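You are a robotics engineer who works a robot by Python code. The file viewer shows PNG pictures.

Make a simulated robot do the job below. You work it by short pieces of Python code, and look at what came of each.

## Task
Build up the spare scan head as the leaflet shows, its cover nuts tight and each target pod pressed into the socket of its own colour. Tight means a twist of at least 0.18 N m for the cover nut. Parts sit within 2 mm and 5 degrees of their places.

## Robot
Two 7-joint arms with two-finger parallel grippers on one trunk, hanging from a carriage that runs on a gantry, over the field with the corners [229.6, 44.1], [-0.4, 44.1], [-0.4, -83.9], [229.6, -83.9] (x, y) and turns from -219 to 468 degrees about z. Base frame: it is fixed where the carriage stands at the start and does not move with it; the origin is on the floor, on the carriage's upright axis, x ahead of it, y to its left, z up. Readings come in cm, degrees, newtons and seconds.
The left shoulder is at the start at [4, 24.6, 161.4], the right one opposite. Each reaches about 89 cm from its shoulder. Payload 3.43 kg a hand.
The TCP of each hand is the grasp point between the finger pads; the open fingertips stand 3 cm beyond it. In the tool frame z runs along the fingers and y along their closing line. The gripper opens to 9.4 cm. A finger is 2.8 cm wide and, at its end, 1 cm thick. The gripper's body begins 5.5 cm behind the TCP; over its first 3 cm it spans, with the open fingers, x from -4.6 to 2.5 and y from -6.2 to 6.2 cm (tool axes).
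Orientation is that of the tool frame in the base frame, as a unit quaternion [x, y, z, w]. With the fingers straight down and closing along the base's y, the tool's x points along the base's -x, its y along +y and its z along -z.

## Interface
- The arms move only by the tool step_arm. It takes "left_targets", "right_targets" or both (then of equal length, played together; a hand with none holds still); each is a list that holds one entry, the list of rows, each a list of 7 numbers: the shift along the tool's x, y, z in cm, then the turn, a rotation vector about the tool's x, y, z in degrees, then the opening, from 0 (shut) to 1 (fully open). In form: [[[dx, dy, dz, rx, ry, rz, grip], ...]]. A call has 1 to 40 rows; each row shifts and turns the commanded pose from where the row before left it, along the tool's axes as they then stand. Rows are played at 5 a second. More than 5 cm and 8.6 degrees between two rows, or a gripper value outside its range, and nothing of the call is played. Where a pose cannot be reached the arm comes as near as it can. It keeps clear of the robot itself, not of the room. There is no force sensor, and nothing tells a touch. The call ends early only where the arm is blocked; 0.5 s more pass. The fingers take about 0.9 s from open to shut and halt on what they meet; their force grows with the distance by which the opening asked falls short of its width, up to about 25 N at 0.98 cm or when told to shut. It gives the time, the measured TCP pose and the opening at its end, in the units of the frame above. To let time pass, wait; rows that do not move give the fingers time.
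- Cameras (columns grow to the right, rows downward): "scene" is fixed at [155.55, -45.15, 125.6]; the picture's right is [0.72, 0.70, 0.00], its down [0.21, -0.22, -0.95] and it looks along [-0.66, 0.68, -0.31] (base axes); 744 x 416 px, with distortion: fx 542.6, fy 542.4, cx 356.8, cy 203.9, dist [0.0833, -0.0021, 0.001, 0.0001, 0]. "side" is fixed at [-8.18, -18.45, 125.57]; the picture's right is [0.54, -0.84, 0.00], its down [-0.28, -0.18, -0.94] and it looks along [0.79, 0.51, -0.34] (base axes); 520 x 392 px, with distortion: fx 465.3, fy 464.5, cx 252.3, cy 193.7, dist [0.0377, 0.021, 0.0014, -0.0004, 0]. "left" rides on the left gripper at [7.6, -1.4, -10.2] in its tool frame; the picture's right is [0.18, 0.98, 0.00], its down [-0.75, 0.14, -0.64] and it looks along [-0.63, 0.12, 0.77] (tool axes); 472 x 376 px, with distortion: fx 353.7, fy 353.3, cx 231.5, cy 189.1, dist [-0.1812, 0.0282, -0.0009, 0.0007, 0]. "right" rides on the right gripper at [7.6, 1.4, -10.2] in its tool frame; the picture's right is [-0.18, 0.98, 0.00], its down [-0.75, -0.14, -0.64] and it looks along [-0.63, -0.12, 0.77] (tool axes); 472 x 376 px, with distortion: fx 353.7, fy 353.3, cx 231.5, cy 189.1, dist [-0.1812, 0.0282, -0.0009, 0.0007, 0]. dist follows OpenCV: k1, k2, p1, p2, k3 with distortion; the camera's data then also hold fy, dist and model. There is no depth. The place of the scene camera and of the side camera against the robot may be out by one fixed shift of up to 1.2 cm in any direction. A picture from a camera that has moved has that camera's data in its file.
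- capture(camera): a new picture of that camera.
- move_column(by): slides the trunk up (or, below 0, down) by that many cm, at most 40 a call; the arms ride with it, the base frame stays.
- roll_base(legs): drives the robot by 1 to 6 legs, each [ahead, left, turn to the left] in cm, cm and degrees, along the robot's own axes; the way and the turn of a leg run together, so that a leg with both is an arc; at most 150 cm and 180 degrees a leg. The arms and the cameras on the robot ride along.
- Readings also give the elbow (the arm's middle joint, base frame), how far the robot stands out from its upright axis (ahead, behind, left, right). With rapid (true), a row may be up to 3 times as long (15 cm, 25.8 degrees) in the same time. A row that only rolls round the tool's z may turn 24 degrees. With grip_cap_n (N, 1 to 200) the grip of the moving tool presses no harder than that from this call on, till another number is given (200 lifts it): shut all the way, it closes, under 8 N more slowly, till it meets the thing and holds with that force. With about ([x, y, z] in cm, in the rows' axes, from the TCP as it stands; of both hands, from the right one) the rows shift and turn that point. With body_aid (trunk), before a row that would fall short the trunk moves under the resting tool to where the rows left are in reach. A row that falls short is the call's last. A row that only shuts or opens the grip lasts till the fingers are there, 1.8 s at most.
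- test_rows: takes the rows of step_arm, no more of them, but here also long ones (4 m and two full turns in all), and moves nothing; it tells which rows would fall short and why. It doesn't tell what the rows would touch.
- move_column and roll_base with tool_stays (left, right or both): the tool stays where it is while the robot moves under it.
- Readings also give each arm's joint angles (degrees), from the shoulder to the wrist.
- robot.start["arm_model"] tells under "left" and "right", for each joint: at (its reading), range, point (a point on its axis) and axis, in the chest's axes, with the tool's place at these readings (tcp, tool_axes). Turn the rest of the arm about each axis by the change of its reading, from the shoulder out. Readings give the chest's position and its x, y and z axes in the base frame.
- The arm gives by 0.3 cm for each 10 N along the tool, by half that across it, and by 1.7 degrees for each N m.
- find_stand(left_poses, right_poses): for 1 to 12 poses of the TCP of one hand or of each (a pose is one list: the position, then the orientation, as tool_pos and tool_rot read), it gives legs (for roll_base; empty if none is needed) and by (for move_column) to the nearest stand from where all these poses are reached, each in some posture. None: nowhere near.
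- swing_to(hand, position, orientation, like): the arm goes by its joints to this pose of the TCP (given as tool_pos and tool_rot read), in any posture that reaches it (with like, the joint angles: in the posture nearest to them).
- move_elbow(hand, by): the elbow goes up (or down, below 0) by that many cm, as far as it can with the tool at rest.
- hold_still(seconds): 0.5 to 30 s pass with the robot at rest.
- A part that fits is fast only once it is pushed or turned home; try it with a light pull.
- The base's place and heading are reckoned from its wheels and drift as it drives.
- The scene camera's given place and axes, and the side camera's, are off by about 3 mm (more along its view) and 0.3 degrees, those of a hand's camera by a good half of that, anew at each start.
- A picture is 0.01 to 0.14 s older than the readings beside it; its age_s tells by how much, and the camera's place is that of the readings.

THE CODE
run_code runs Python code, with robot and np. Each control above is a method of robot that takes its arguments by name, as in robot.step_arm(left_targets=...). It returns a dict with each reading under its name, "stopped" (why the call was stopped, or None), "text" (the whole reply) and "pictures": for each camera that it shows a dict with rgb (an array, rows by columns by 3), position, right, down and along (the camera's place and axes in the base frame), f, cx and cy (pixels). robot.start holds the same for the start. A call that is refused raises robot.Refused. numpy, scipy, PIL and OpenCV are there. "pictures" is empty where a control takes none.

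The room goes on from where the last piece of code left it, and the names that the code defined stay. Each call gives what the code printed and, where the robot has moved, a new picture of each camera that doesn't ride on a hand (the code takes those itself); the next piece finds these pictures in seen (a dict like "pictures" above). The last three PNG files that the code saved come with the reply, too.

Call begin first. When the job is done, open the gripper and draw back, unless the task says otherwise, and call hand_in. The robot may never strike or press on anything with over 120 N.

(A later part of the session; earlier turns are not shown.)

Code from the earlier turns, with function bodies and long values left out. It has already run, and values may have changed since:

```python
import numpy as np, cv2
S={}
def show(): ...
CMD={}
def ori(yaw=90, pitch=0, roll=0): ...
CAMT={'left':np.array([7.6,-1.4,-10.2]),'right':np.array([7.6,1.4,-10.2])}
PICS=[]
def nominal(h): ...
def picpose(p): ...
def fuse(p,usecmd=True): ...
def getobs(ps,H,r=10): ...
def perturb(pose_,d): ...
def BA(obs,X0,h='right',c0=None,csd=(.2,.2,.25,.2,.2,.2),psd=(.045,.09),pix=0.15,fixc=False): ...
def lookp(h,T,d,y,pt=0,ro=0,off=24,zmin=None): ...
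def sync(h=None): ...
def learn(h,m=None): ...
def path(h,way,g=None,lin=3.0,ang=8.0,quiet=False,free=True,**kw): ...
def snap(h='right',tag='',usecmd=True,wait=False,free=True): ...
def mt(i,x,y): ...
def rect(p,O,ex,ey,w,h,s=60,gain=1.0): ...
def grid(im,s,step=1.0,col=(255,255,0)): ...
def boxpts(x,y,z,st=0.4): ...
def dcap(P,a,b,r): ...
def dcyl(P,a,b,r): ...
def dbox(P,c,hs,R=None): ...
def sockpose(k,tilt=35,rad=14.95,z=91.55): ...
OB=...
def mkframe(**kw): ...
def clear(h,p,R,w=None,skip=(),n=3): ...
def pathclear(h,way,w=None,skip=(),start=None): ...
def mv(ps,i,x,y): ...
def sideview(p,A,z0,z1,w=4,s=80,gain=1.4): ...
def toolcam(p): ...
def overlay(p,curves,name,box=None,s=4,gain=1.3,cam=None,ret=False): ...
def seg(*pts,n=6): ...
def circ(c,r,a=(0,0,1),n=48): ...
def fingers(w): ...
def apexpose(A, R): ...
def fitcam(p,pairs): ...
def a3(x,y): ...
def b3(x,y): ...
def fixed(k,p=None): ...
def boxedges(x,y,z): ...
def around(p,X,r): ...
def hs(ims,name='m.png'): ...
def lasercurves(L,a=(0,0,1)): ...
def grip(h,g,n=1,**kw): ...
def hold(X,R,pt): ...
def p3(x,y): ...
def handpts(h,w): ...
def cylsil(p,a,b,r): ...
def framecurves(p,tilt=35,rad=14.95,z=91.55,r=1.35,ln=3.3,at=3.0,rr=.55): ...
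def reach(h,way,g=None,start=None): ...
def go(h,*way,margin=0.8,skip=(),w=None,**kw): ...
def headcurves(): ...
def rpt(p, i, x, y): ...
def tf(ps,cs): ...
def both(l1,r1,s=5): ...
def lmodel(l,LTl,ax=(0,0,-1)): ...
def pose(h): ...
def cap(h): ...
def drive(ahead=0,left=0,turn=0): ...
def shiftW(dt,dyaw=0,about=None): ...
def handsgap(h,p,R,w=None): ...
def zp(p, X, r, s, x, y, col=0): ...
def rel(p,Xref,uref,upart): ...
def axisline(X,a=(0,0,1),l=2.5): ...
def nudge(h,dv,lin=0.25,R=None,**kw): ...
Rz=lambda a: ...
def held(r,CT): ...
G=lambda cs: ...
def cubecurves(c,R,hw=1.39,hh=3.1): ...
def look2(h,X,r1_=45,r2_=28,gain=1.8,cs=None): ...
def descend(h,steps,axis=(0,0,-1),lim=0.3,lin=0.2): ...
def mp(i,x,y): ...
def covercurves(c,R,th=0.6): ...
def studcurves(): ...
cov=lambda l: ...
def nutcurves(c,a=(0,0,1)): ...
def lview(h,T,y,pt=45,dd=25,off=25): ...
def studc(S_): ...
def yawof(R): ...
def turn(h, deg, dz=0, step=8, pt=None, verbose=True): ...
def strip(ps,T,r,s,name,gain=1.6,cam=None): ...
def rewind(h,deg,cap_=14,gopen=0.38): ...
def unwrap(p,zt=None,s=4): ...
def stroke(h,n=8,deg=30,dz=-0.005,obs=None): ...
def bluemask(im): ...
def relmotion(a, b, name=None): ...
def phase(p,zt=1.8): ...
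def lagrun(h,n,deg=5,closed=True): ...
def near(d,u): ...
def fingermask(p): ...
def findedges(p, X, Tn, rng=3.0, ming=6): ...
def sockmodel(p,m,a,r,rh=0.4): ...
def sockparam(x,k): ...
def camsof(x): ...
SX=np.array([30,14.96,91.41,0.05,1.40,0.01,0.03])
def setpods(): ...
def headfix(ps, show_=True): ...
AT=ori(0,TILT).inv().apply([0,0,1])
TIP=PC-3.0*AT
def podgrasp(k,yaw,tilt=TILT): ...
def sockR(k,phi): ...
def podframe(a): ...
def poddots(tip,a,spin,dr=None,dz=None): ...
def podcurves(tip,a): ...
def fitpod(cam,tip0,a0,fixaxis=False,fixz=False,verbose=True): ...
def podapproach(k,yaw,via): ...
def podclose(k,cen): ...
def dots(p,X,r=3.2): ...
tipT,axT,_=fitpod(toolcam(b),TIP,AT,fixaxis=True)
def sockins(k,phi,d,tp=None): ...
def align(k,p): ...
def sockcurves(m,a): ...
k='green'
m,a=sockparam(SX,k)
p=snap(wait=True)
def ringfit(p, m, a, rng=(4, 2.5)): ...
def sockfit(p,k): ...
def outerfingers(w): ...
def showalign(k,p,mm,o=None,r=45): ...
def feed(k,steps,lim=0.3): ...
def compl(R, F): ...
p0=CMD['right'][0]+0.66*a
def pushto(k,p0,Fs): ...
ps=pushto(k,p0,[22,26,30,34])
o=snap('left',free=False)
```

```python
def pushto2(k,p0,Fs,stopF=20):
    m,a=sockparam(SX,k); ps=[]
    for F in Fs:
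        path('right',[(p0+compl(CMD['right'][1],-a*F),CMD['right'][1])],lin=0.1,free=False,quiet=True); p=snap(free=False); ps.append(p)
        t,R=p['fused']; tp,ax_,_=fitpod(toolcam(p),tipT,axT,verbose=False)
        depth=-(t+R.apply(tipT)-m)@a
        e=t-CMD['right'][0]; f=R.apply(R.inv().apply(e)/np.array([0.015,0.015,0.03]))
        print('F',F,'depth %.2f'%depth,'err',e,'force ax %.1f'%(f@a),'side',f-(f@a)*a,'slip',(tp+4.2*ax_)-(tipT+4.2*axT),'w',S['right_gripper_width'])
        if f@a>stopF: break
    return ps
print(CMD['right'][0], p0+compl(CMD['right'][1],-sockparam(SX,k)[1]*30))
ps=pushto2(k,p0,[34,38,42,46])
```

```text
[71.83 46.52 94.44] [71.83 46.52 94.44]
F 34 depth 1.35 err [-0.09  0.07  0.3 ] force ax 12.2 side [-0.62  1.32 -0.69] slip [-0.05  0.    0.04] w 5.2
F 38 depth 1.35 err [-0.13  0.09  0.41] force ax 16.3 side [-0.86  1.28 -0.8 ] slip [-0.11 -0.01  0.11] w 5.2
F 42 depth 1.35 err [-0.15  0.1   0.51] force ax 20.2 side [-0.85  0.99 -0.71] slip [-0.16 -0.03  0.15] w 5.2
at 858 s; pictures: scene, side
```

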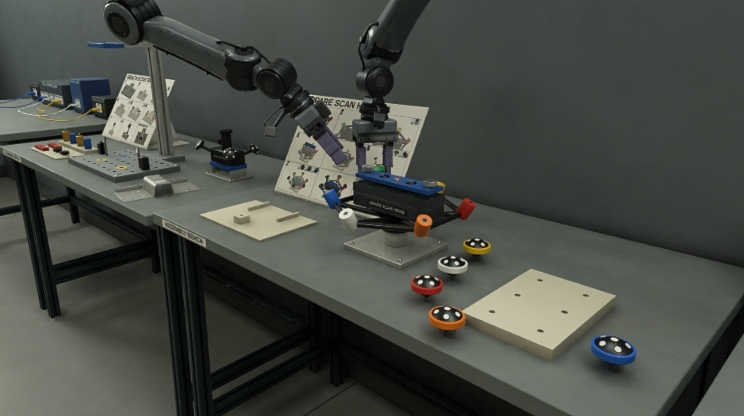

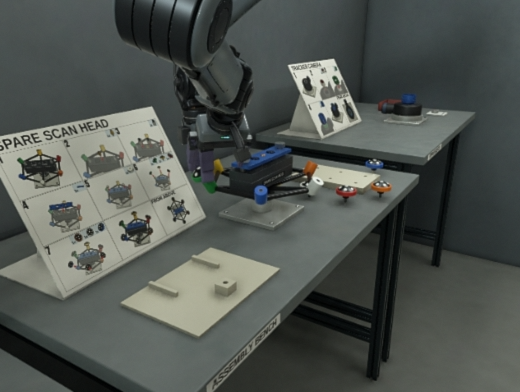

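```python
m,a=sockparam(SX,k)
def state(k,p):
    m,a=sockparam(SX,k); t,R=p['fused']; tp,ax_,_=fitpod(toolcam(p),tipT,axT,verbose=False)
    e=t-CMD['right'][0]; f=R.apply(R.inv().apply(e)/np.array([0.015,0.015,0.03]))
    print('depth %.2f'%(-(t+R.apply(tipT)-m)@a),'poddepth %.2f'%(-(t+R.apply(tp)-m)@a),'force ax %.1f'%(f@a),'side',f-(f@a)*a,'slip',(tp+4.2*ax_)-(tipT+4.2*axT),'tilt %.1f'%np.degrees(np.arccos(min(1,ax_@axT))),'w',S['right_gripper_width'])
    return f@a
p1=ps[-1]['fused'][0].copy()
for F in [8,0,-3,-5]:
    path('right',[(p1+compl(CMD['right'][1],-a*F),CMD['right'][1])],lin=0.1,free=False,quiet=True); p=snap(free=False); print(F,end=' '); state(k,p)
path('right',[(p1+compl(CMD['right'][1],-a*6),CMD['right'][1])],lin=0.1,free=False,quiet=True); p=snap(free=False); state(k,p)
o=snap('left',free=False)
hs([overlay(p,[],None,around(p,m+2*a,110),3,gain=1.3,ret=True),overlay(o,[],None,around(o,m+1.5*a,66),5,gain=1.5,ret=True)])
```

```text
8 depth 1.35 poddepth 1.42 force ax 8.0 side [-0.22 -0.14 -0.07] slip [-0.16 -0.03  0.16] tilt 2.3 w 5.2
0 depth 1.33 poddepth 1.39 force ax -0.3 side [4.22 0.6  1.94] slip [-0.14 -0.03  0.14] tilt 2.1 w 5.2
-3 depth 1.33 poddepth 1.40 force ax -3.3 side [4.37 0.42 2.06] slip [-0.16 -0.03  0.17] tilt 2.2 w 5.2
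-5 depth 1.33 poddepth 1.39 force ax -5.3 side [ 4.19 -0.07  2.12] slip [-0.15 -0.03  0.15] tilt 2.2 w 5.2
depth 1.33 poddepth 1.39 force ax 5.9 side [4.29 0.73 1.93] slip [-0.15 -0.02  0.14] tilt 2.2 w 5.2
at 862 s; pictures: scene, side, m.png
```

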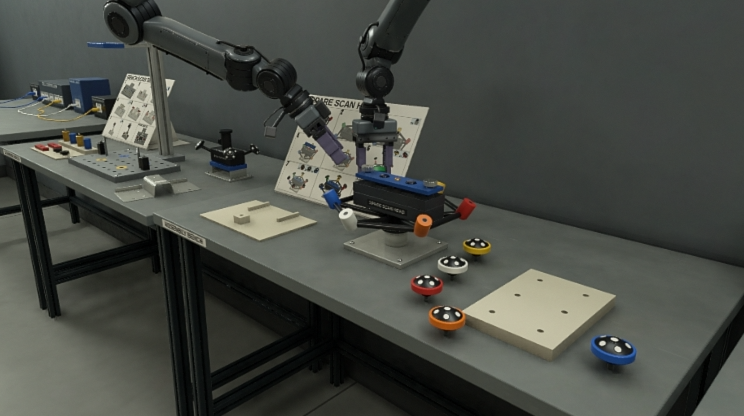

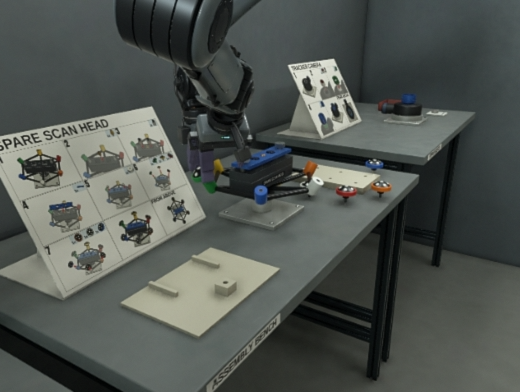

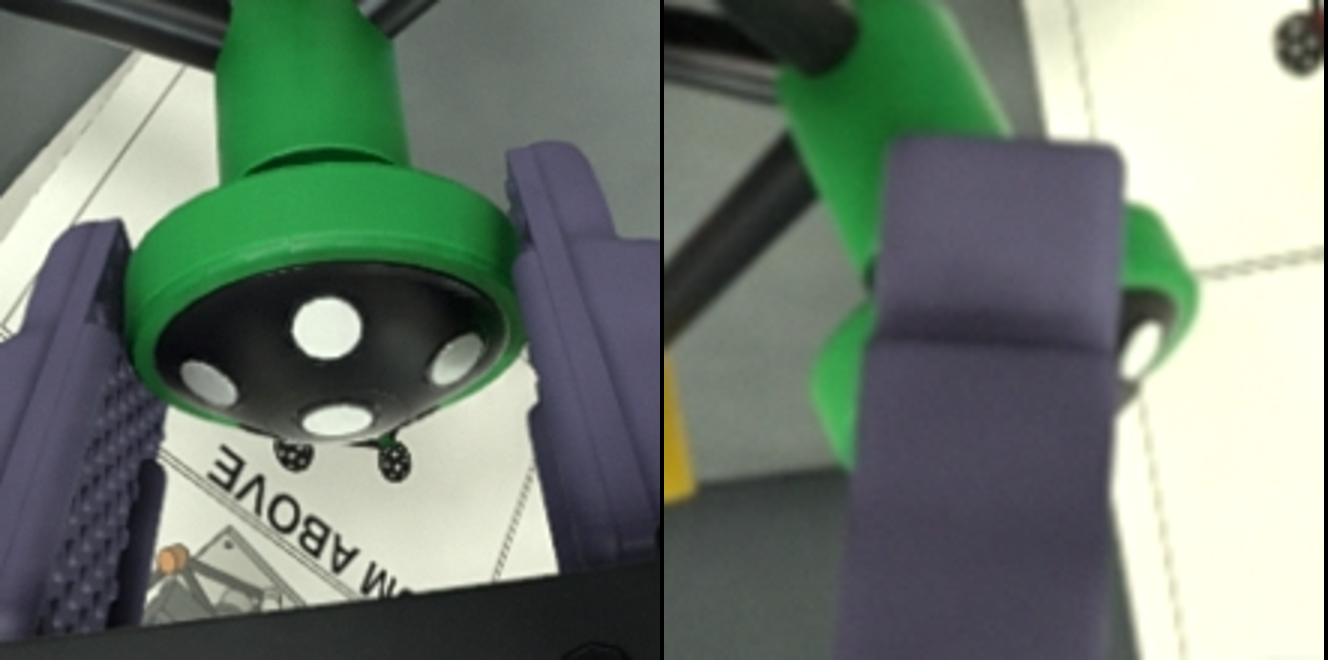

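```python
path('right',[(p.get('fused')[0],CMD['right'][1])],lin=0.1,free=False,quiet=True)
grip('right',0.62,1); grip('right',0.78,1)
zt=CMD['right'][1].apply([0,0,1])
OB['in_green']=('cyl',m,m+3.2*a,2.72)
go('right',(CMD['right'][0]-9*zt,None),lin=1.5,margin=0.0,skip=('in_green','s_green','ring_green','spoke_green','ring_yellow'))
p=snap(wait=True); o=snap('left',wait=False,free=False)
tip,ax_,sp=fitpod(p,m-1.4*a,a); print('depth',-(tip-m)@a,'lat',(tip-m)-((tip-m)@a)*a)
hs([overlay(p,[],None,around(p,m+2*a,66),5,gain=1.3,ret=True),overlay(o,[],None,around(o,m+1.5*a,66),5,gain=1.5,ret=True)])
```

```text
right width 5.81 [-0.07 -0.02  0.19]
right width 7.27 [-0.02 -0.07  0.19]
right at [ 71.44  46.81 103.71] err [-0.12  0.07  0.02] rot [-0.15  0.04 -0.22] w 7.27
pod tip [73.2  45.77 90.39] axis [-0.43  0.26  0.86] tilt [-0.03  0.75] n 6 maxres 0.11
depth 1.192895351287086 lat [ 0.02 -0.    0.01]
at 866 s; pictures: scene, side, m.png
```

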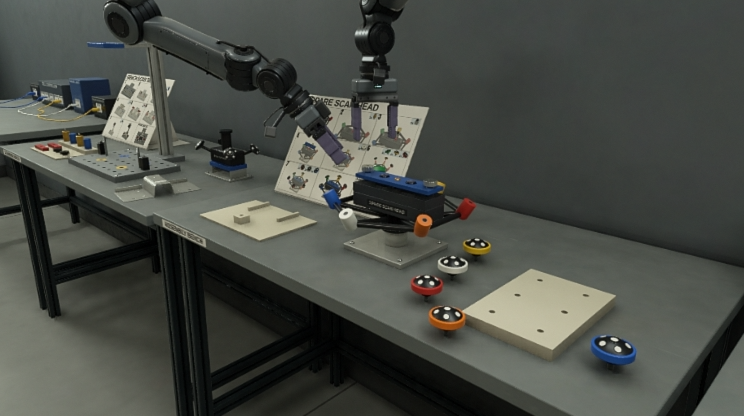

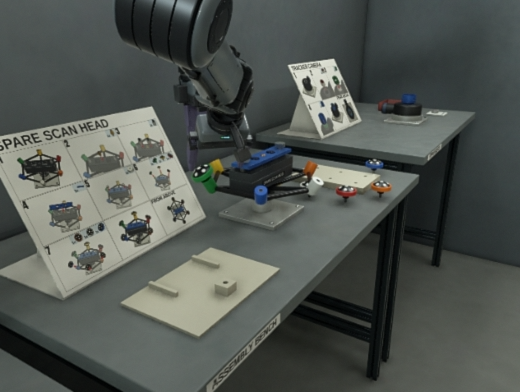

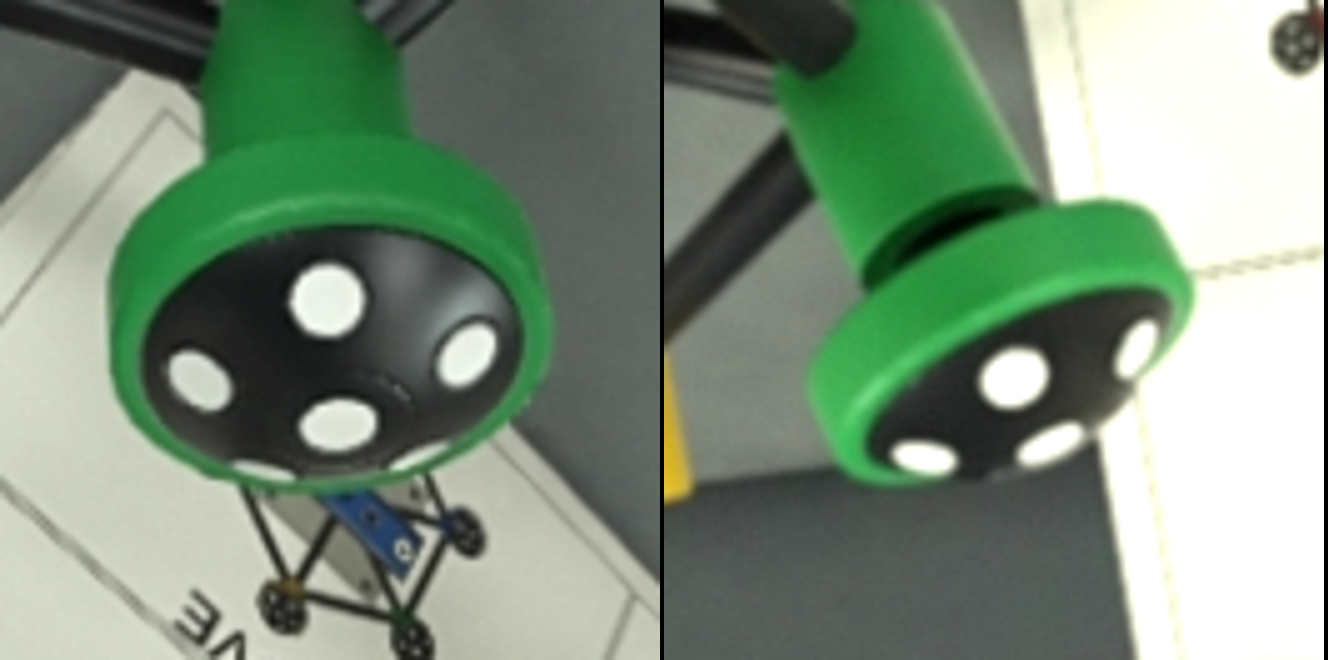

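```python
tip,ax_,sp=fitpod(o,m-1.4*a,a); print('depth',-(tip-m)@a,'lat',(tip-m)-((tip-m)@a)*a)
overlay(o,podcurves(tip,ax_)+G(sockcurves(m,a)),'m.png',around(o,m+0.5*a,60),7,gain=1.5)
cam=o['position'] if 'position' in o else None
print({k_:type(v) for k_,v in o.items()})
v=np.array(o['position'])-m; print(v, np.degrees(np.arcsin(v@a/np.linalg.norm(v))))
```

```text
pod tip [73.17 45.7  90.3 ] axis [-0.43  0.25  0.87] tilt [0.26 0.27] n 4 maxres 0.02
depth 1.2731305093831564 lat [-0.05 -0.05 -0.01]
{'position': <class 'numpy.ndarray'>, 'right': <class 'numpy.ndarray'>, 'down': <class 'numpy.ndarray'>, 'along': <class 'numpy.ndarray'>, 'f': <class 'float'>, 'cx': <class 'float'>, 'cy': <class 'float'>, 'fy': <class 'float'>, 'dist': <class 'numpy.ndarray'>, 'model': <class 'str'>, 'age_s': <class 'float'>, 'rgb': <class 'numpy.ndarray'>, 'h': <class 'str'>, 'tcp': <class 'tuple'>, 'cmd': <class 'tuple'>, 'tag': <class 'str'>, 'id': <class 'int'>, 'w': <class 'float'>, 'q': <class 'list'>, 'usecmd': <class 'bool'>, 'raw': <class 'dict'>, 'fused': <class 'tuple'>}
[-12.92 -18.05  11.39] 26.047083263993194
at 866 s; pictures: m.png
```

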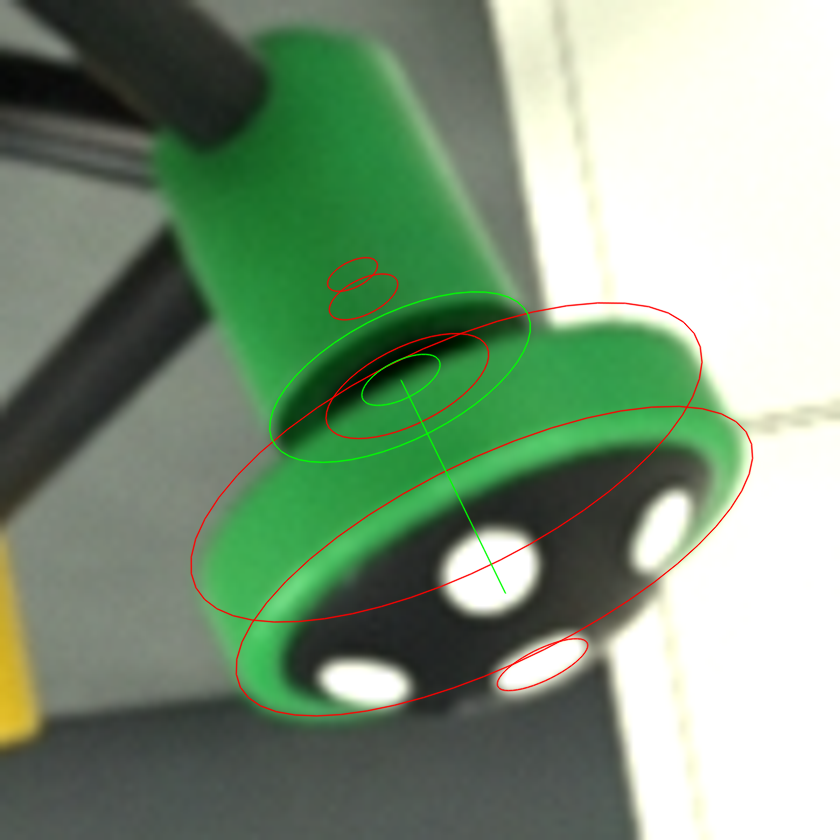

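```python
for yaw,pt,dd in [(90,48,25),(95,48,27),(100,44,25),(85,52,25),(105,40,25)]:
    q,R=lview('left',m,yaw,pt,dd,25); c=q+R.apply(CAMT['left']); v=c-m
    print(yaw,pt,q,'cam',c,'ang %.1f'%np.degrees(np.arcsin(v@a/np.linalg.norm(v))),clear('left',q,R,9.4,()),handsgap('left',q,R),reach('left',[((66,32,103),ori(70,42)),(q,R)])[0])
```

```text
90 48 [73.21 34.95 97.68] cam [74.61 22.28 98.85] ang -0.8 [(-0.33, 'fing', 'nutL'), (-0.17, 'fing', 'cover'), (0.45, 'fing', 'studL')] 5.954311538368672 True
95 48 [74.5  33.15 98.27] cam [77.   20.66 99.45] ang -2.7 [(0.93, 'fing', 'cover'), (1.3, 'fing', 'nutL'), (1.87, 'fing', 'body')] 7.067168643138328 True
100 44 [75.05 35.67 98.44] cam [ 78.61  23.55 100.49] ang -0.8 [(0.21, 'fing', 'cover'), (0.67, 'fing', 'lensL'), (0.72, 'fing', 'nutL')] 5.426454544812141 True
85 52 [72.2  34.53 96.88] cam [72.49 21.74 97.18] ang -2.3 [(-0.22, 'fing', 'cover'), (-0.09, 'fing', 'nutL'), (0.44, 'fing', 'body')] 6.563033592906408 True
105 40 [75.82 36.41 99.16] cam [ 80.37  24.82 102.09] ang 1.4 [(0.36, 'fing', 'lensL'), (0.86, 'fing', 'cover'), (1.45, 'fing', 'nutL')] 4.909746756458984 True
at 866 s; pictures: scene, side
```

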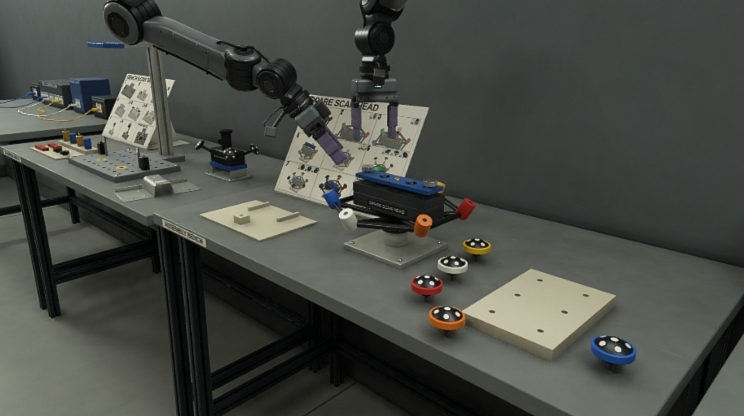

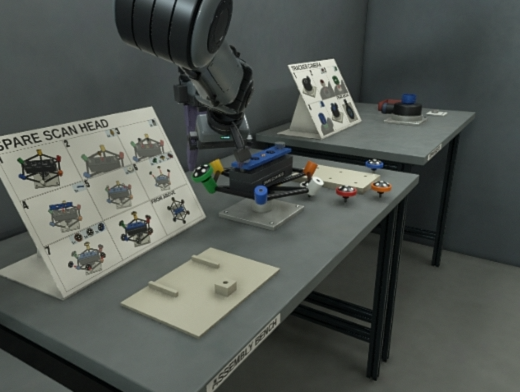

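```python
best=[]
for yaw in (70,75,80,85):
  for pt in (52,56,60):
    for dd in (26,29):
      for off in (25,32):
        q,R=lview('left',m,yaw,pt,dd,off); c=q+R.apply(CAMT['left']); v=c-m
        ang=np.degrees(np.arcsin(v@a/np.linalg.norm(v))); cl=clear('left',q,R,9.4,())[0]
        if abs(ang)<5 and cl[0]>1.8: best.append((yaw,pt,dd,off,round(ang,1),cl,q.round(1),reach('left',[((66,32,102),ori(65,45)),(q,R)])[0]))
for b in best: print(b)
```

```text
(70, 52, 29, 25, np.float64(4.5), (2.84, 'fing', 's_blue'), array([68.2, 31.3, 97.8]), True)
(70, 56, 29, 25, np.float64(1.0), (1.92, 'fing', 's_blue'), array([68.1, 30.9, 96.7]), True)
(75, 52, 29, 25, np.float64(2.1), (2.87, 'fing', 's_blue'), array([69.5, 31. , 97.8]), True)
(75, 56, 29, 25, np.float64(-1.4), (1.93, 'fing', 's_blue'), array([69.4, 30.6, 96.7]), True)
(80, 52, 29, 25, np.float64(-0.1), (3.38, 'fing', 's_blue'), array([70.8, 30.7, 97.8]), True)
(80, 56, 29, 25, np.float64(-3.7), (2.6, 'fing', 's_blue'), array([70.8, 30.3, 96.7]), True)
(85, 52, 29, 25, np.float64(-2.3), (3.28, 'fing', 'cover'), array([72.2, 30.6, 97.8]), True)
at 866 s; pictures: scene, side
```

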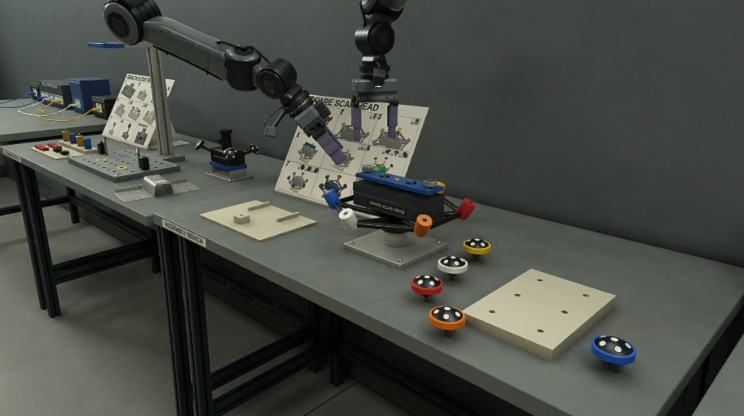

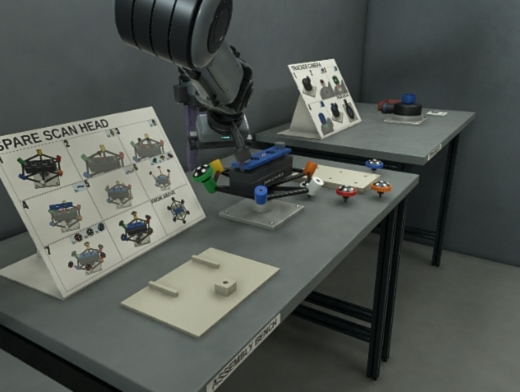

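```python
go('left',((66,32,102),ori(65,45)),lview('left',m,80,52,29,25),ang=6)
o=snap('left',wait=True)
hs([overlay(o,[],None,around(o,m+0.5*a,55),6,gain=1.5,ret=True),overlay(o,podcurves(m-1.4*a,a)+G(sockcurves(m,a)),None,around(o,m+0.5*a,55),6,gain=1.5,ret=True)])
```

```text
left at [70.65 30.77 97.85] err [-0.18  0.02  0.04] rot [-0.25 -0.    0.26] w 9.4
at 868 s; pictures: scene, side, m.png
```

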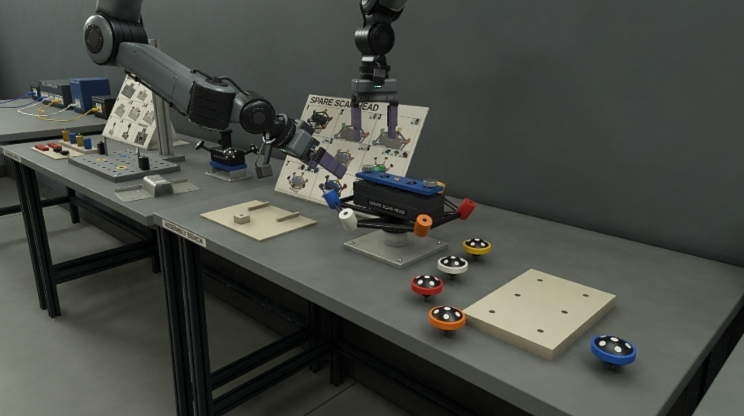

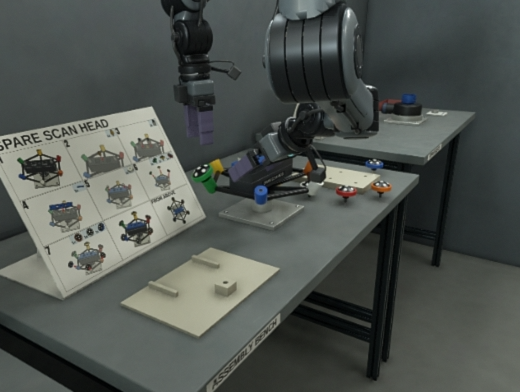

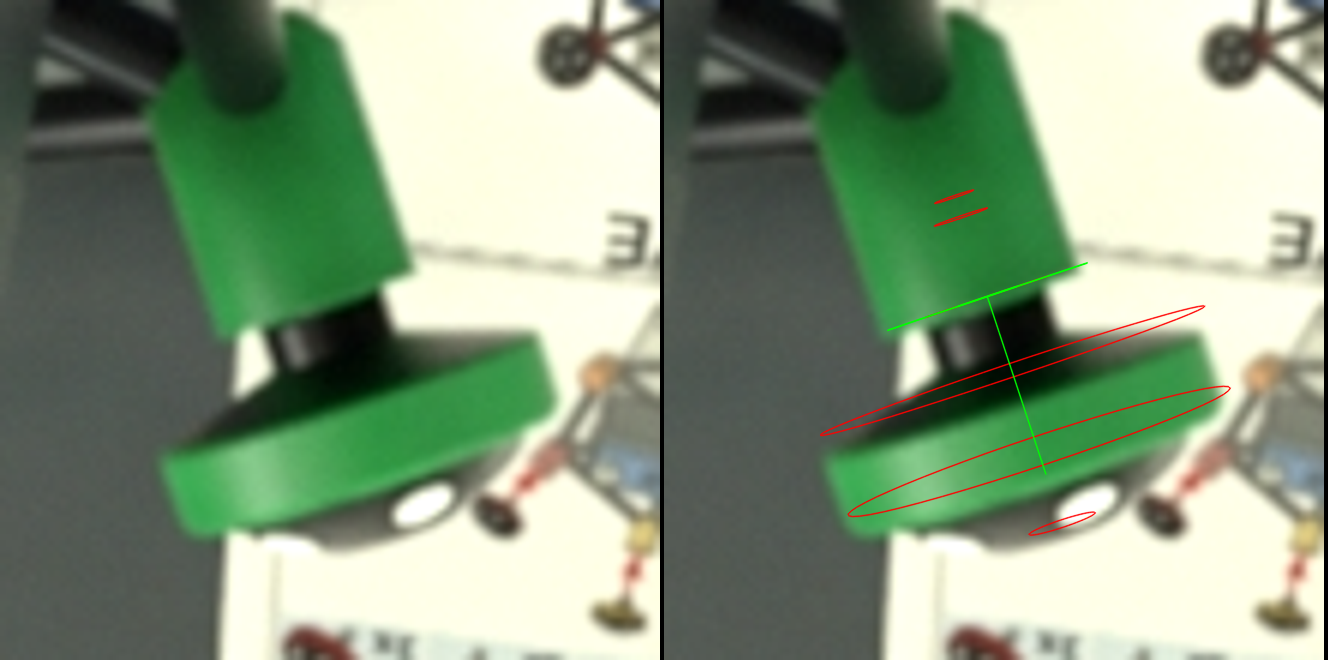

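```python
go('left',((64,28,102),ori(75,45)),((52,26,106),ori(80,25)),ang=6)
OB['in_green']=('cyl',m+0.2*a,m+3.3*a,2.72)
k='yellow'
for yaw in (150,165,180):
    pg,Rg=podgrasp(k,yaw); zt=Rg.apply([0,0,1])
    print('grasp',yaw,pg,clear('right',pg,Rg,7.3,('pod_'+k,))[:2],reach('right',[((88,44,106),ori(150,10)),(pg-9*zt,Rg),(pg,Rg)]))
for k_ in ('yellow','red','orange','white','blue'):
    for phi in (0,60,120,180,-120,-60):
        q,R=sockins(k_,phi,-1.4); q2,_=sockins(k_,phi,6)
        print(k_,phi,q.round(1),R.apply([0,0,1]).round(2),clear('right',q,R,7.3,('s_'+k_,))[0],reach('right',[((88,40,108),ori(130,10)),(q2,R),(q,R)])[0])
```

```text
left at [ 51.96  25.73 105.82] err [-0.04 -0.27 -0.18] rot [0.02 0.07 0.31] w 9.4
grasp 150 [102.38  44.36  84.59] [(1.18, 'fing', 'table'), (2.06, 'body', 's_red')] (True, 'every row is in reach')
grasp 165 [102.46  44.56  84.59] [(1.18, 'fing', 'table'), (2.18, 'body', 's_red')] (True, 'every row is in reach')
grasp 180 [102.49  44.78  84.59] [(1.18, 'fing', 'table'), (2.13, 'body', 's_red')] (True, 'every row is in reach')
yellow 0 [85.6 54.4 94.7] [ 0.   -0.03 -1.  ] (3.34, 'fing', 'ring_red') True
yellow 60 [86.4 54.8 94.5] [-0.41 -0.24 -0.88] (3.85, 'fing', 'ring_yellow') True
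yellow 120 [86.4 55.5 94. ] [-0.41 -0.64 -0.65] (3.45, 'fing', 'ring_red') False
yellow 180 [85.7 56.  93.8] [ 0.   -0.85 -0.53] (3.71, 'fing', 'ring_yellow') False
yellow -120 [84.9 55.6 94. ] [ 0.41 -0.64 -0.65] (-0.1, 'wrist', 'leaflet') False
yellow -60 [84.8 54.8 94.4] [ 0.41 -0.24 -0.88] (0.79, 'wrist', 'leaflet') False
red 0 [99.3 46.6 94.7] [-0.03 -0.02 -1.  ] (3.32, 'fing', 'ring_orange') True
red 60 [100.   46.   94.5] [-0.41  0.23 -0.88] (3.85, 'fing', 'ring_red') True
red 120 [100.7  46.4  94. ] [-0.76  0.03 -0.65] (1.71, 'fing', 'body') True
red 180 [100.7  47.3  93.8] [-0.73 -0.42 -0.53] (3.72, 'fing', 'ring_red') True
red -120 [100.   47.8  94. ] [-0.35 -0.67 -0.65] (3.41, 'fing', 'ring_red') False
red -60 [99.3 47.4 94.4] [-0.   -0.47 -0.88] (1.46, 'fing', 'body') False
orange 0 [99.4 30.7 94.7] [-0.03  0.02 -1.  ] (3.3, 'fing', 'ring_white') False
orange 60 [99.3 29.9 94.5] [-0.    0.47 -0.88] (1.32, 'fing', 'body') True
orange 120 [99.9 29.5 94. ] [-0.36  0.67 -0.65] (3.44, 'fing', 'ring_white') True
orange 180 [100.7  29.9  93.8] [-0.73  0.42 -0.53] (3.7, 'fing', 'ring_orange') True
orange -120 [100.7  30.8  94. ] [-0.76 -0.03 -0.65] (1.74, 'fing', 'body') True
orange -60 [100.1  31.2  94.4] [-0.41 -0.23 -0.88] (3.82, 'fing', 'ring_white') True
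white 0 [85.7 22.8 94.7] [-0.    0.03 -1.  ] (3.3, 'fing', 'ring_blue') True
white 60 [84.9 22.4 94.5] [ 0.41  0.24 -0.88] (3.86, 'fing', 'ring_white') False
white 120 [84.8 21.7 94. ] [ 0.41  0.64 -0.65] (3.44, 'fing', 'ring_blue') False
white 180 [85.6 21.2 93.8] [-0.    0.85 -0.53] (3.67, 'fing', 'ring_white') True
white -120 [86.4 21.6 94. ] [-0.41  0.64 -0.65] (3.41, 'fing', 'ring_white') True
white -60 [86.4 22.4 94.4] [-0.41  0.24 -0.88] (3.82, 'fing', 'ring_blue') True
blue 0 [72.  30.6 94.7] [ 0.03  0.02 -1.  ] (3.31, 'fing', 'ring_green') True
blue 60 [71.3 31.2 94.5] [ 0.41 -0.23 -0.88] (3.85, 'fing', 'cover') True
blue 120 [70.6 30.8 94. ] [ 0.76 -0.03 -0.65] (1.67, 'fing', 'body') False
blue 180 [70.6 29.9 93.8] [ 0.73  0.42 -0.53] (3.67, 'fing', 'ring_blue') False
blue -120 [71.3 29.4 94. ] [ 0.35  0.67 -0.65] (3.41, 'fing', 'ring_blue') False
blue -60 [72.  29.8 94.4] [ 0.    0.47 -0.88] (1.4, 'fing', 'body') True
at 870 s; pictures: scene, side
```

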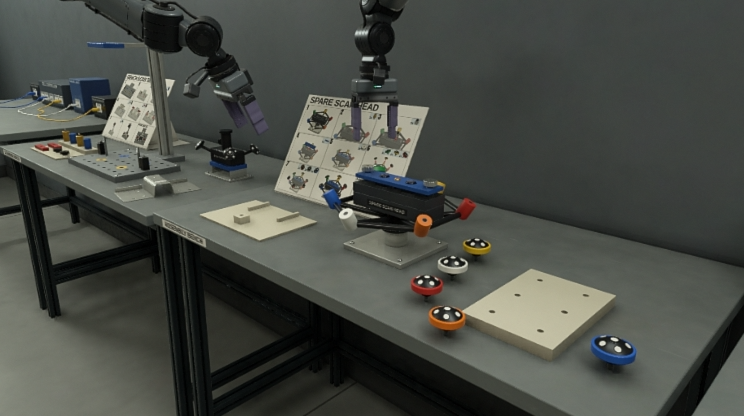

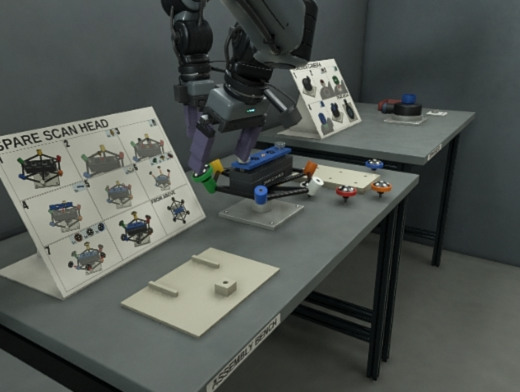

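```python
k='yellow'
out,cen=podapproach(k,165,[((76,45,106),ori(150,5)),((104,42,104),ori(160,20))])
```

```text
right at [106.36  43.9   92.39] err [-0.18  0.43 -0.15] rot [-0.2  -0.07  0.02] w 7.27
pod tip [101.53  44.74  80.02] axis [ 0. -0.  1.] tilt [ 0.02 -0.02] n 6 maxres 0.49
right at [104.41  44.21  88.68] err [0.02 0.23 0.12] rot [ 0.07  0.26 -0.04] w 7.27
pod tip [101.49  44.79  80.01] axis [ 0. -0.  1.] tilt [ 0.01 -0.02] n 5 maxres 0.70
right at [102.17  44.58  84.52] err [-0.14  0.   -0.07] rot [0.1  0.26 0.07] w 7.27
pod tip [ 1.32 -0.1   4.46] axis [-0.45 -0.   -0.89] tilt [-1.24 -0.04] n 4 maxres 0.18
rim centre in tool [-0.03 -0.11  1.78]
at 878 s; pictures: scene, side, m.png
```

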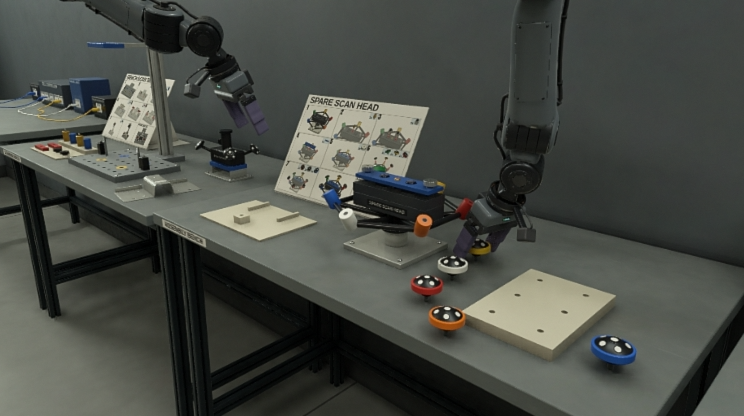

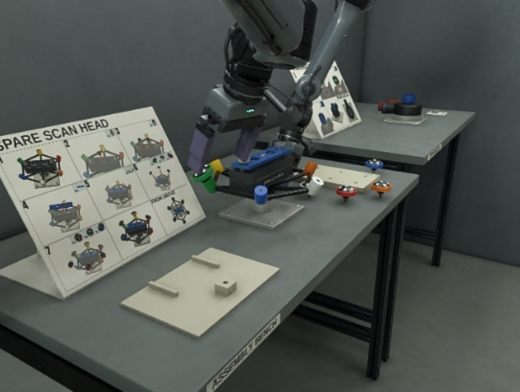

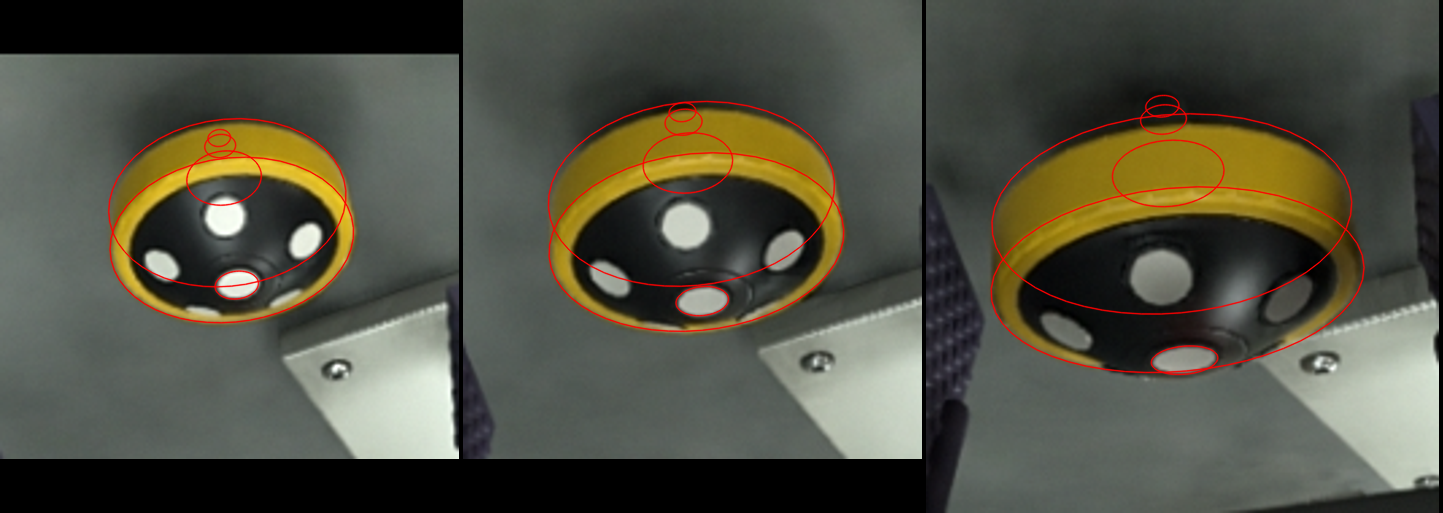

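```python
t1=podclose(k,cen)
tipT,axT,_=fitpod(toolcam(PICS[-1]),TIP,AT,fixaxis=True)
```

```text
right at [102.38  44.77  84.45] err [ 0.07  0.11 -0.14] rot [ 0.01  0.05 -0.04] w 7.27
right width 6.0 [ 0.06  0.11 -0.14]
right width 5.27 [ 0.06  0.11 -0.15]
right width 5.24 [ 0.06  0.11 -0.15]
pod tip [ 0.98 -0.08  4.61] axis [-0.38  0.01 -0.93] tilt [-5.85  0.38] n 3 maxres 0.01
right at [102.43  44.7   85.48] err [ 0.12  0.04 -0.11] rot [ 0.01  0.05 -0.04] w 5.24
pod tip [ 1.25 -0.05  4.51] axis [-0.44 -0.   -0.9 ] tilt [-1.68 -0.08] n 3 maxres 0.00
pod tip [ 1.43 -0.04  4.39] axis [-0.47  0.   -0.88] tilt [-0.02  0.  ] n 3 maxres 0.50
at 885 s; pictures: scene, side, m.png
```

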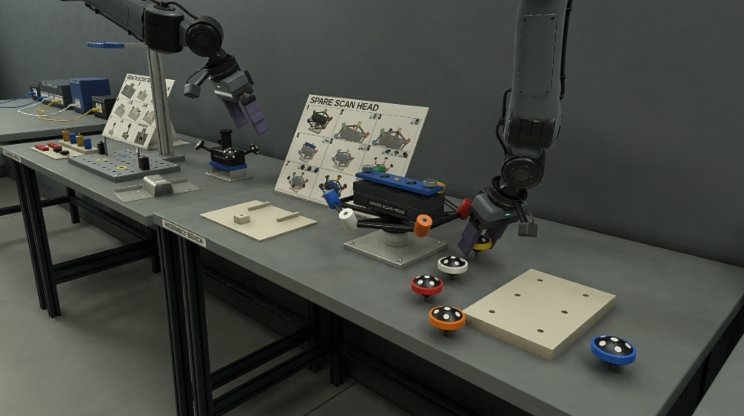

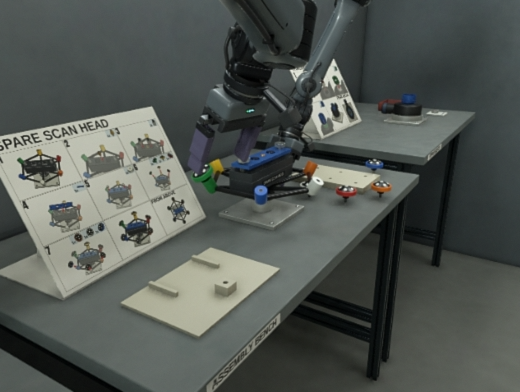

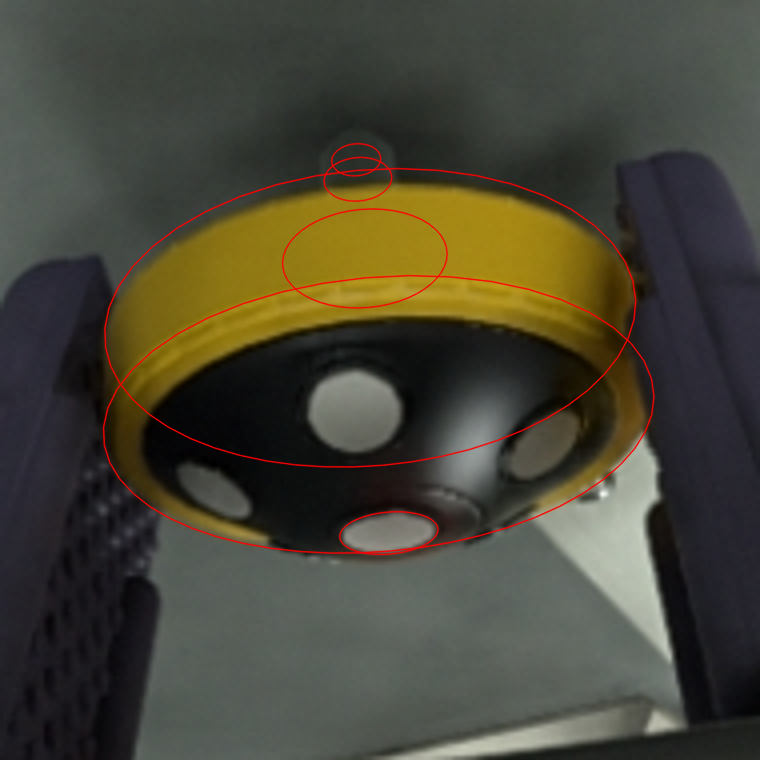

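```python
zt=CMD['right'][1].apply([0,0,1]); c0=CMD['right'][0].copy()
phi=0
q6,R=sockins(k,phi,6)
go('right',(c0+np.array([6,-1.5,5]),None,1.5),((110,43,104),None),((98,52,106),ori(115,10)),(q6+np.array([0,-1,3]),R),(q6,R,1.5),ang=6,lin=3)
p=snap(wait=True)
fitpod(toolcam(p),tipT,axT); tipT2,axT2,_=fitpod(toolcam(p),TIP,AT,fixaxis=True)
lat,ax,mm=align(k,p); showalign(k,p,mm,r=70)
```

```text
right at [ 85.52  58.26 100.74] err [-0.06  0.12 -0.2 ] rot [ 0.46 -0.38  0.18] w 5.24
pod tip [ 1.34 -0.02  4.5 ] axis [-0.46 -0.01 -0.89] tilt [-0.5  -0.52] n 3 maxres 0.00
pod tip [ 1.42 -0.05  4.43] axis [-0.47 -0.   -0.88] tilt [-0.01 -0.01] n 3 maxres 0.21
socket shift [ 0.07 -0.03  0.  ] n 10 tip above 5.99 lateral [-0.07  0.15 -0.09] in tool [-0.15  0.07  0.08] angle 0.4
at 891 s; pictures: scene, side, m.png
```

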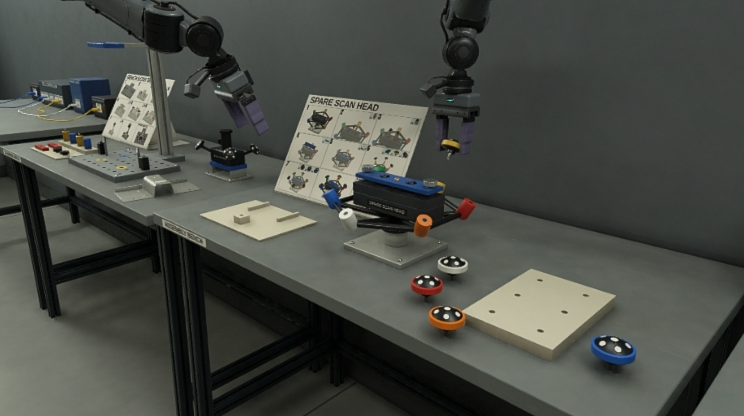

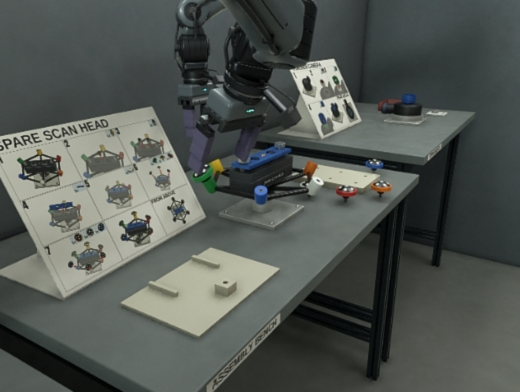

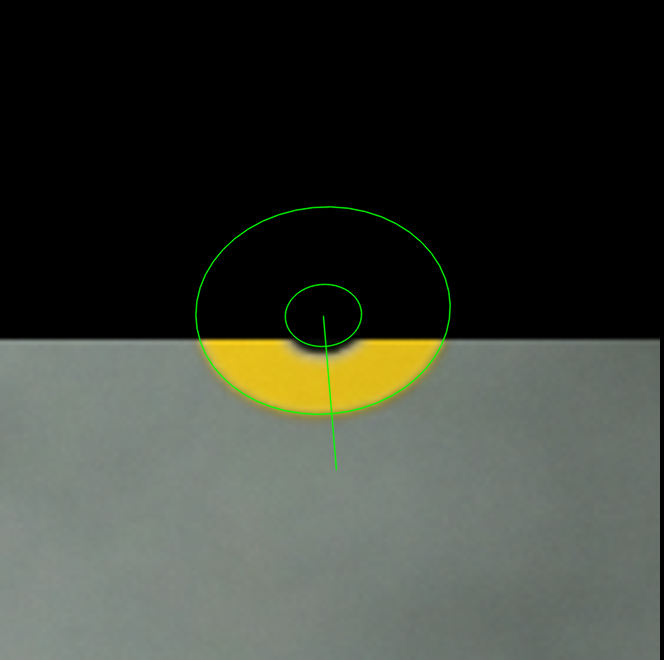

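```python
tipT=(tipT2+np.array([1.38,-0.04,4.47]))/2
m,a=sockparam(SX,k)
go('right',sockins(k,phi,2.5),lin=1.0,skip=('s_'+k,)); p1=snap(wait=True); fitpod(toolcam(p1),tipT,axT); lat,ax,mm1=align(k,p1)
go('right',sockins(k,phi,0.7),lin=0.6,skip=('s_'+k,)); p=snap(wait=True); fitpod(toolcam(p),tipT,axT); lat,ax,mm=align(k,p)
def show2(k,ps_,mms,r=55):
    m,a=sockparam(SX,k); ims=[]
    for p,mm in zip(ps_,mms):
        pc=tf(p['fused'],podcurves(tipT,axT)[:3])
        ims.append(overlay(p,pc+G(sockcurves(mm,a)),None,around(p,m+0.8*a,r),330/r,gain=1.3,ret=True))
    hs(ims)
show2(k,[p1,p],[mm1,mm])
```

```text
right at [85.58 56.49 98.02] err [0.01 0.13 0.05] rot [0.06 0.19 0.01] w 5.24
pod tip [ 1.35 -0.02  4.49] axis [-0.46 -0.01 -0.89] tilt [-0.48 -0.49] n 3 maxres 0.00
socket shift [0.02 0.09 0.02] n 44 tip above 2.53 lateral [-0.   -0.02  0.01] in tool [ 0.02  0.   -0.01] angle 0.1
right at [85.61 55.52 96.52] err [0.04 0.06 0.11] rot [0.06 0.19 0.01] w 5.24
pod tip [ 1.3  -0.    4.54] axis [-0.46 -0.01 -0.89] tilt [-0.74 -0.7 ] n 3 maxres 0.00
socket shift [0.01 0.14 0.05] n 37 tip above 0.66 lateral [ 0.02 -0.07  0.04] in tool [ 0.08 -0.02 -0.04] angle 0.1
at 895 s; pictures: scene, side, m.png
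```

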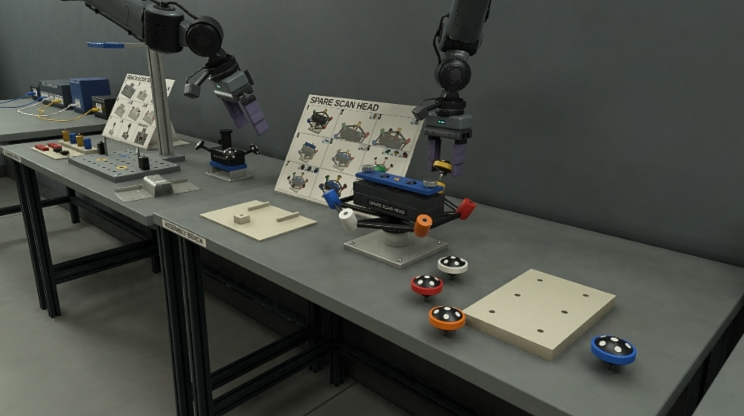

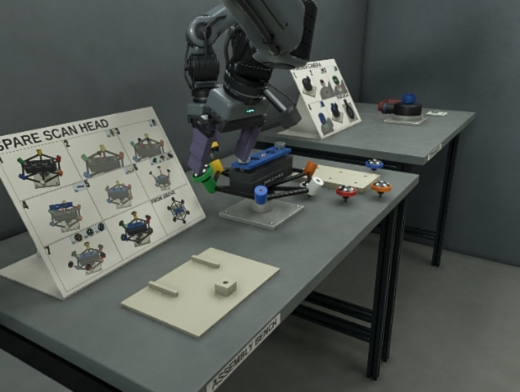

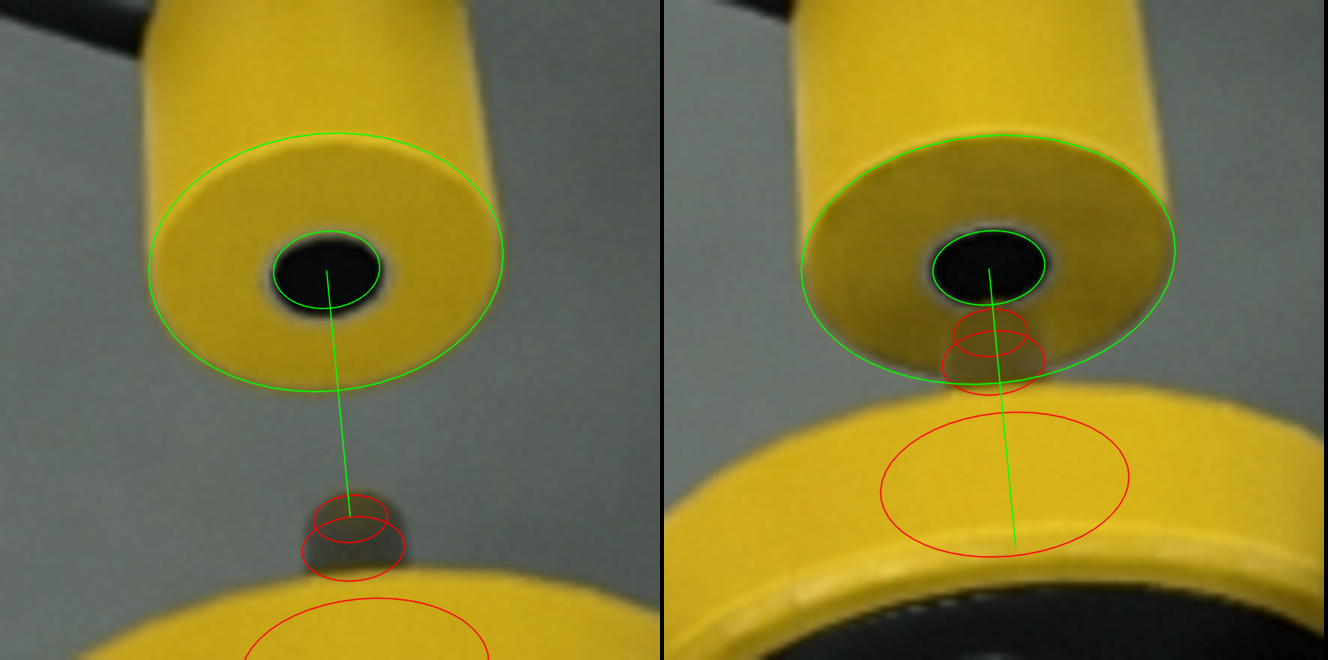

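```python
nudge('right',-0.7*lat); p=snap(wait=True); lat,ax,mm=align(k,p); e0=p['fused'][0]-CMD['right'][0]; print('e0',e0)
def feed2(k,steps,e0,lim=0.14):
    m,a=sockparam(SX,k); ps=[]
    for s_ in steps:
        nudge('right',-a*s_,lin=0.15,quiet=True); p=snap(free=False); ps.append(p)
        t,R=p['fused']; tp,ax_,_=fitpod(toolcam(p),tipT,axT,verbose=False); e=t-CMD['right'][0]-e0; lag=e@a
        depth=-(t+R.apply(tipT)-mm)@a
        print('depth %.2f lag %.2f'%(depth,lag),'lat',e-lag*a,'slip',(tp+4.2*ax_)-(tipT+4.2*axT),'w',S['right_gripper_width'])
        if lag>lim: break
    return ps
ps=feed2(k,[ax-0.15,0.25,0.25,0.25,0.2],e0)
show2(k,[ps[0],ps[-1]],[mm,mm])
```

```text
right at [85.49 55.55 96.52] err [-0.07  0.01  0.1 ] rot [ 0.03  0.15 -0.02] w 5.24
socket shift [-0.04  0.05  0.01] n 38 tip above 0.71 lateral [-0.02 -0.01  0.01] in tool [ 0.01  0.02 -0.01] angle 0.1
e0 [-0.04 -0.02  0.03]
depth -0.23 lag 0.08 lat [ 0.01 -0.03  0.02] slip [-0.07 -0.01  0.08] w 5.24
depth 0.12 lag -0.02 lat [ 0.05  0.1  -0.06] slip [-0.06 -0.01  0.07] w 5.24
depth 0.36 lag -0.01 lat [ 0.09  0.01 -0.01] slip [-0.01 -0.01  0.01] w 5.24
depth 0.42 lag 0.18 lat [ 0.12  0.06 -0.03] slip [-0.04 -0.01  0.05] w 5.24
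at 899 s; pictures: scene, side, m.png
```

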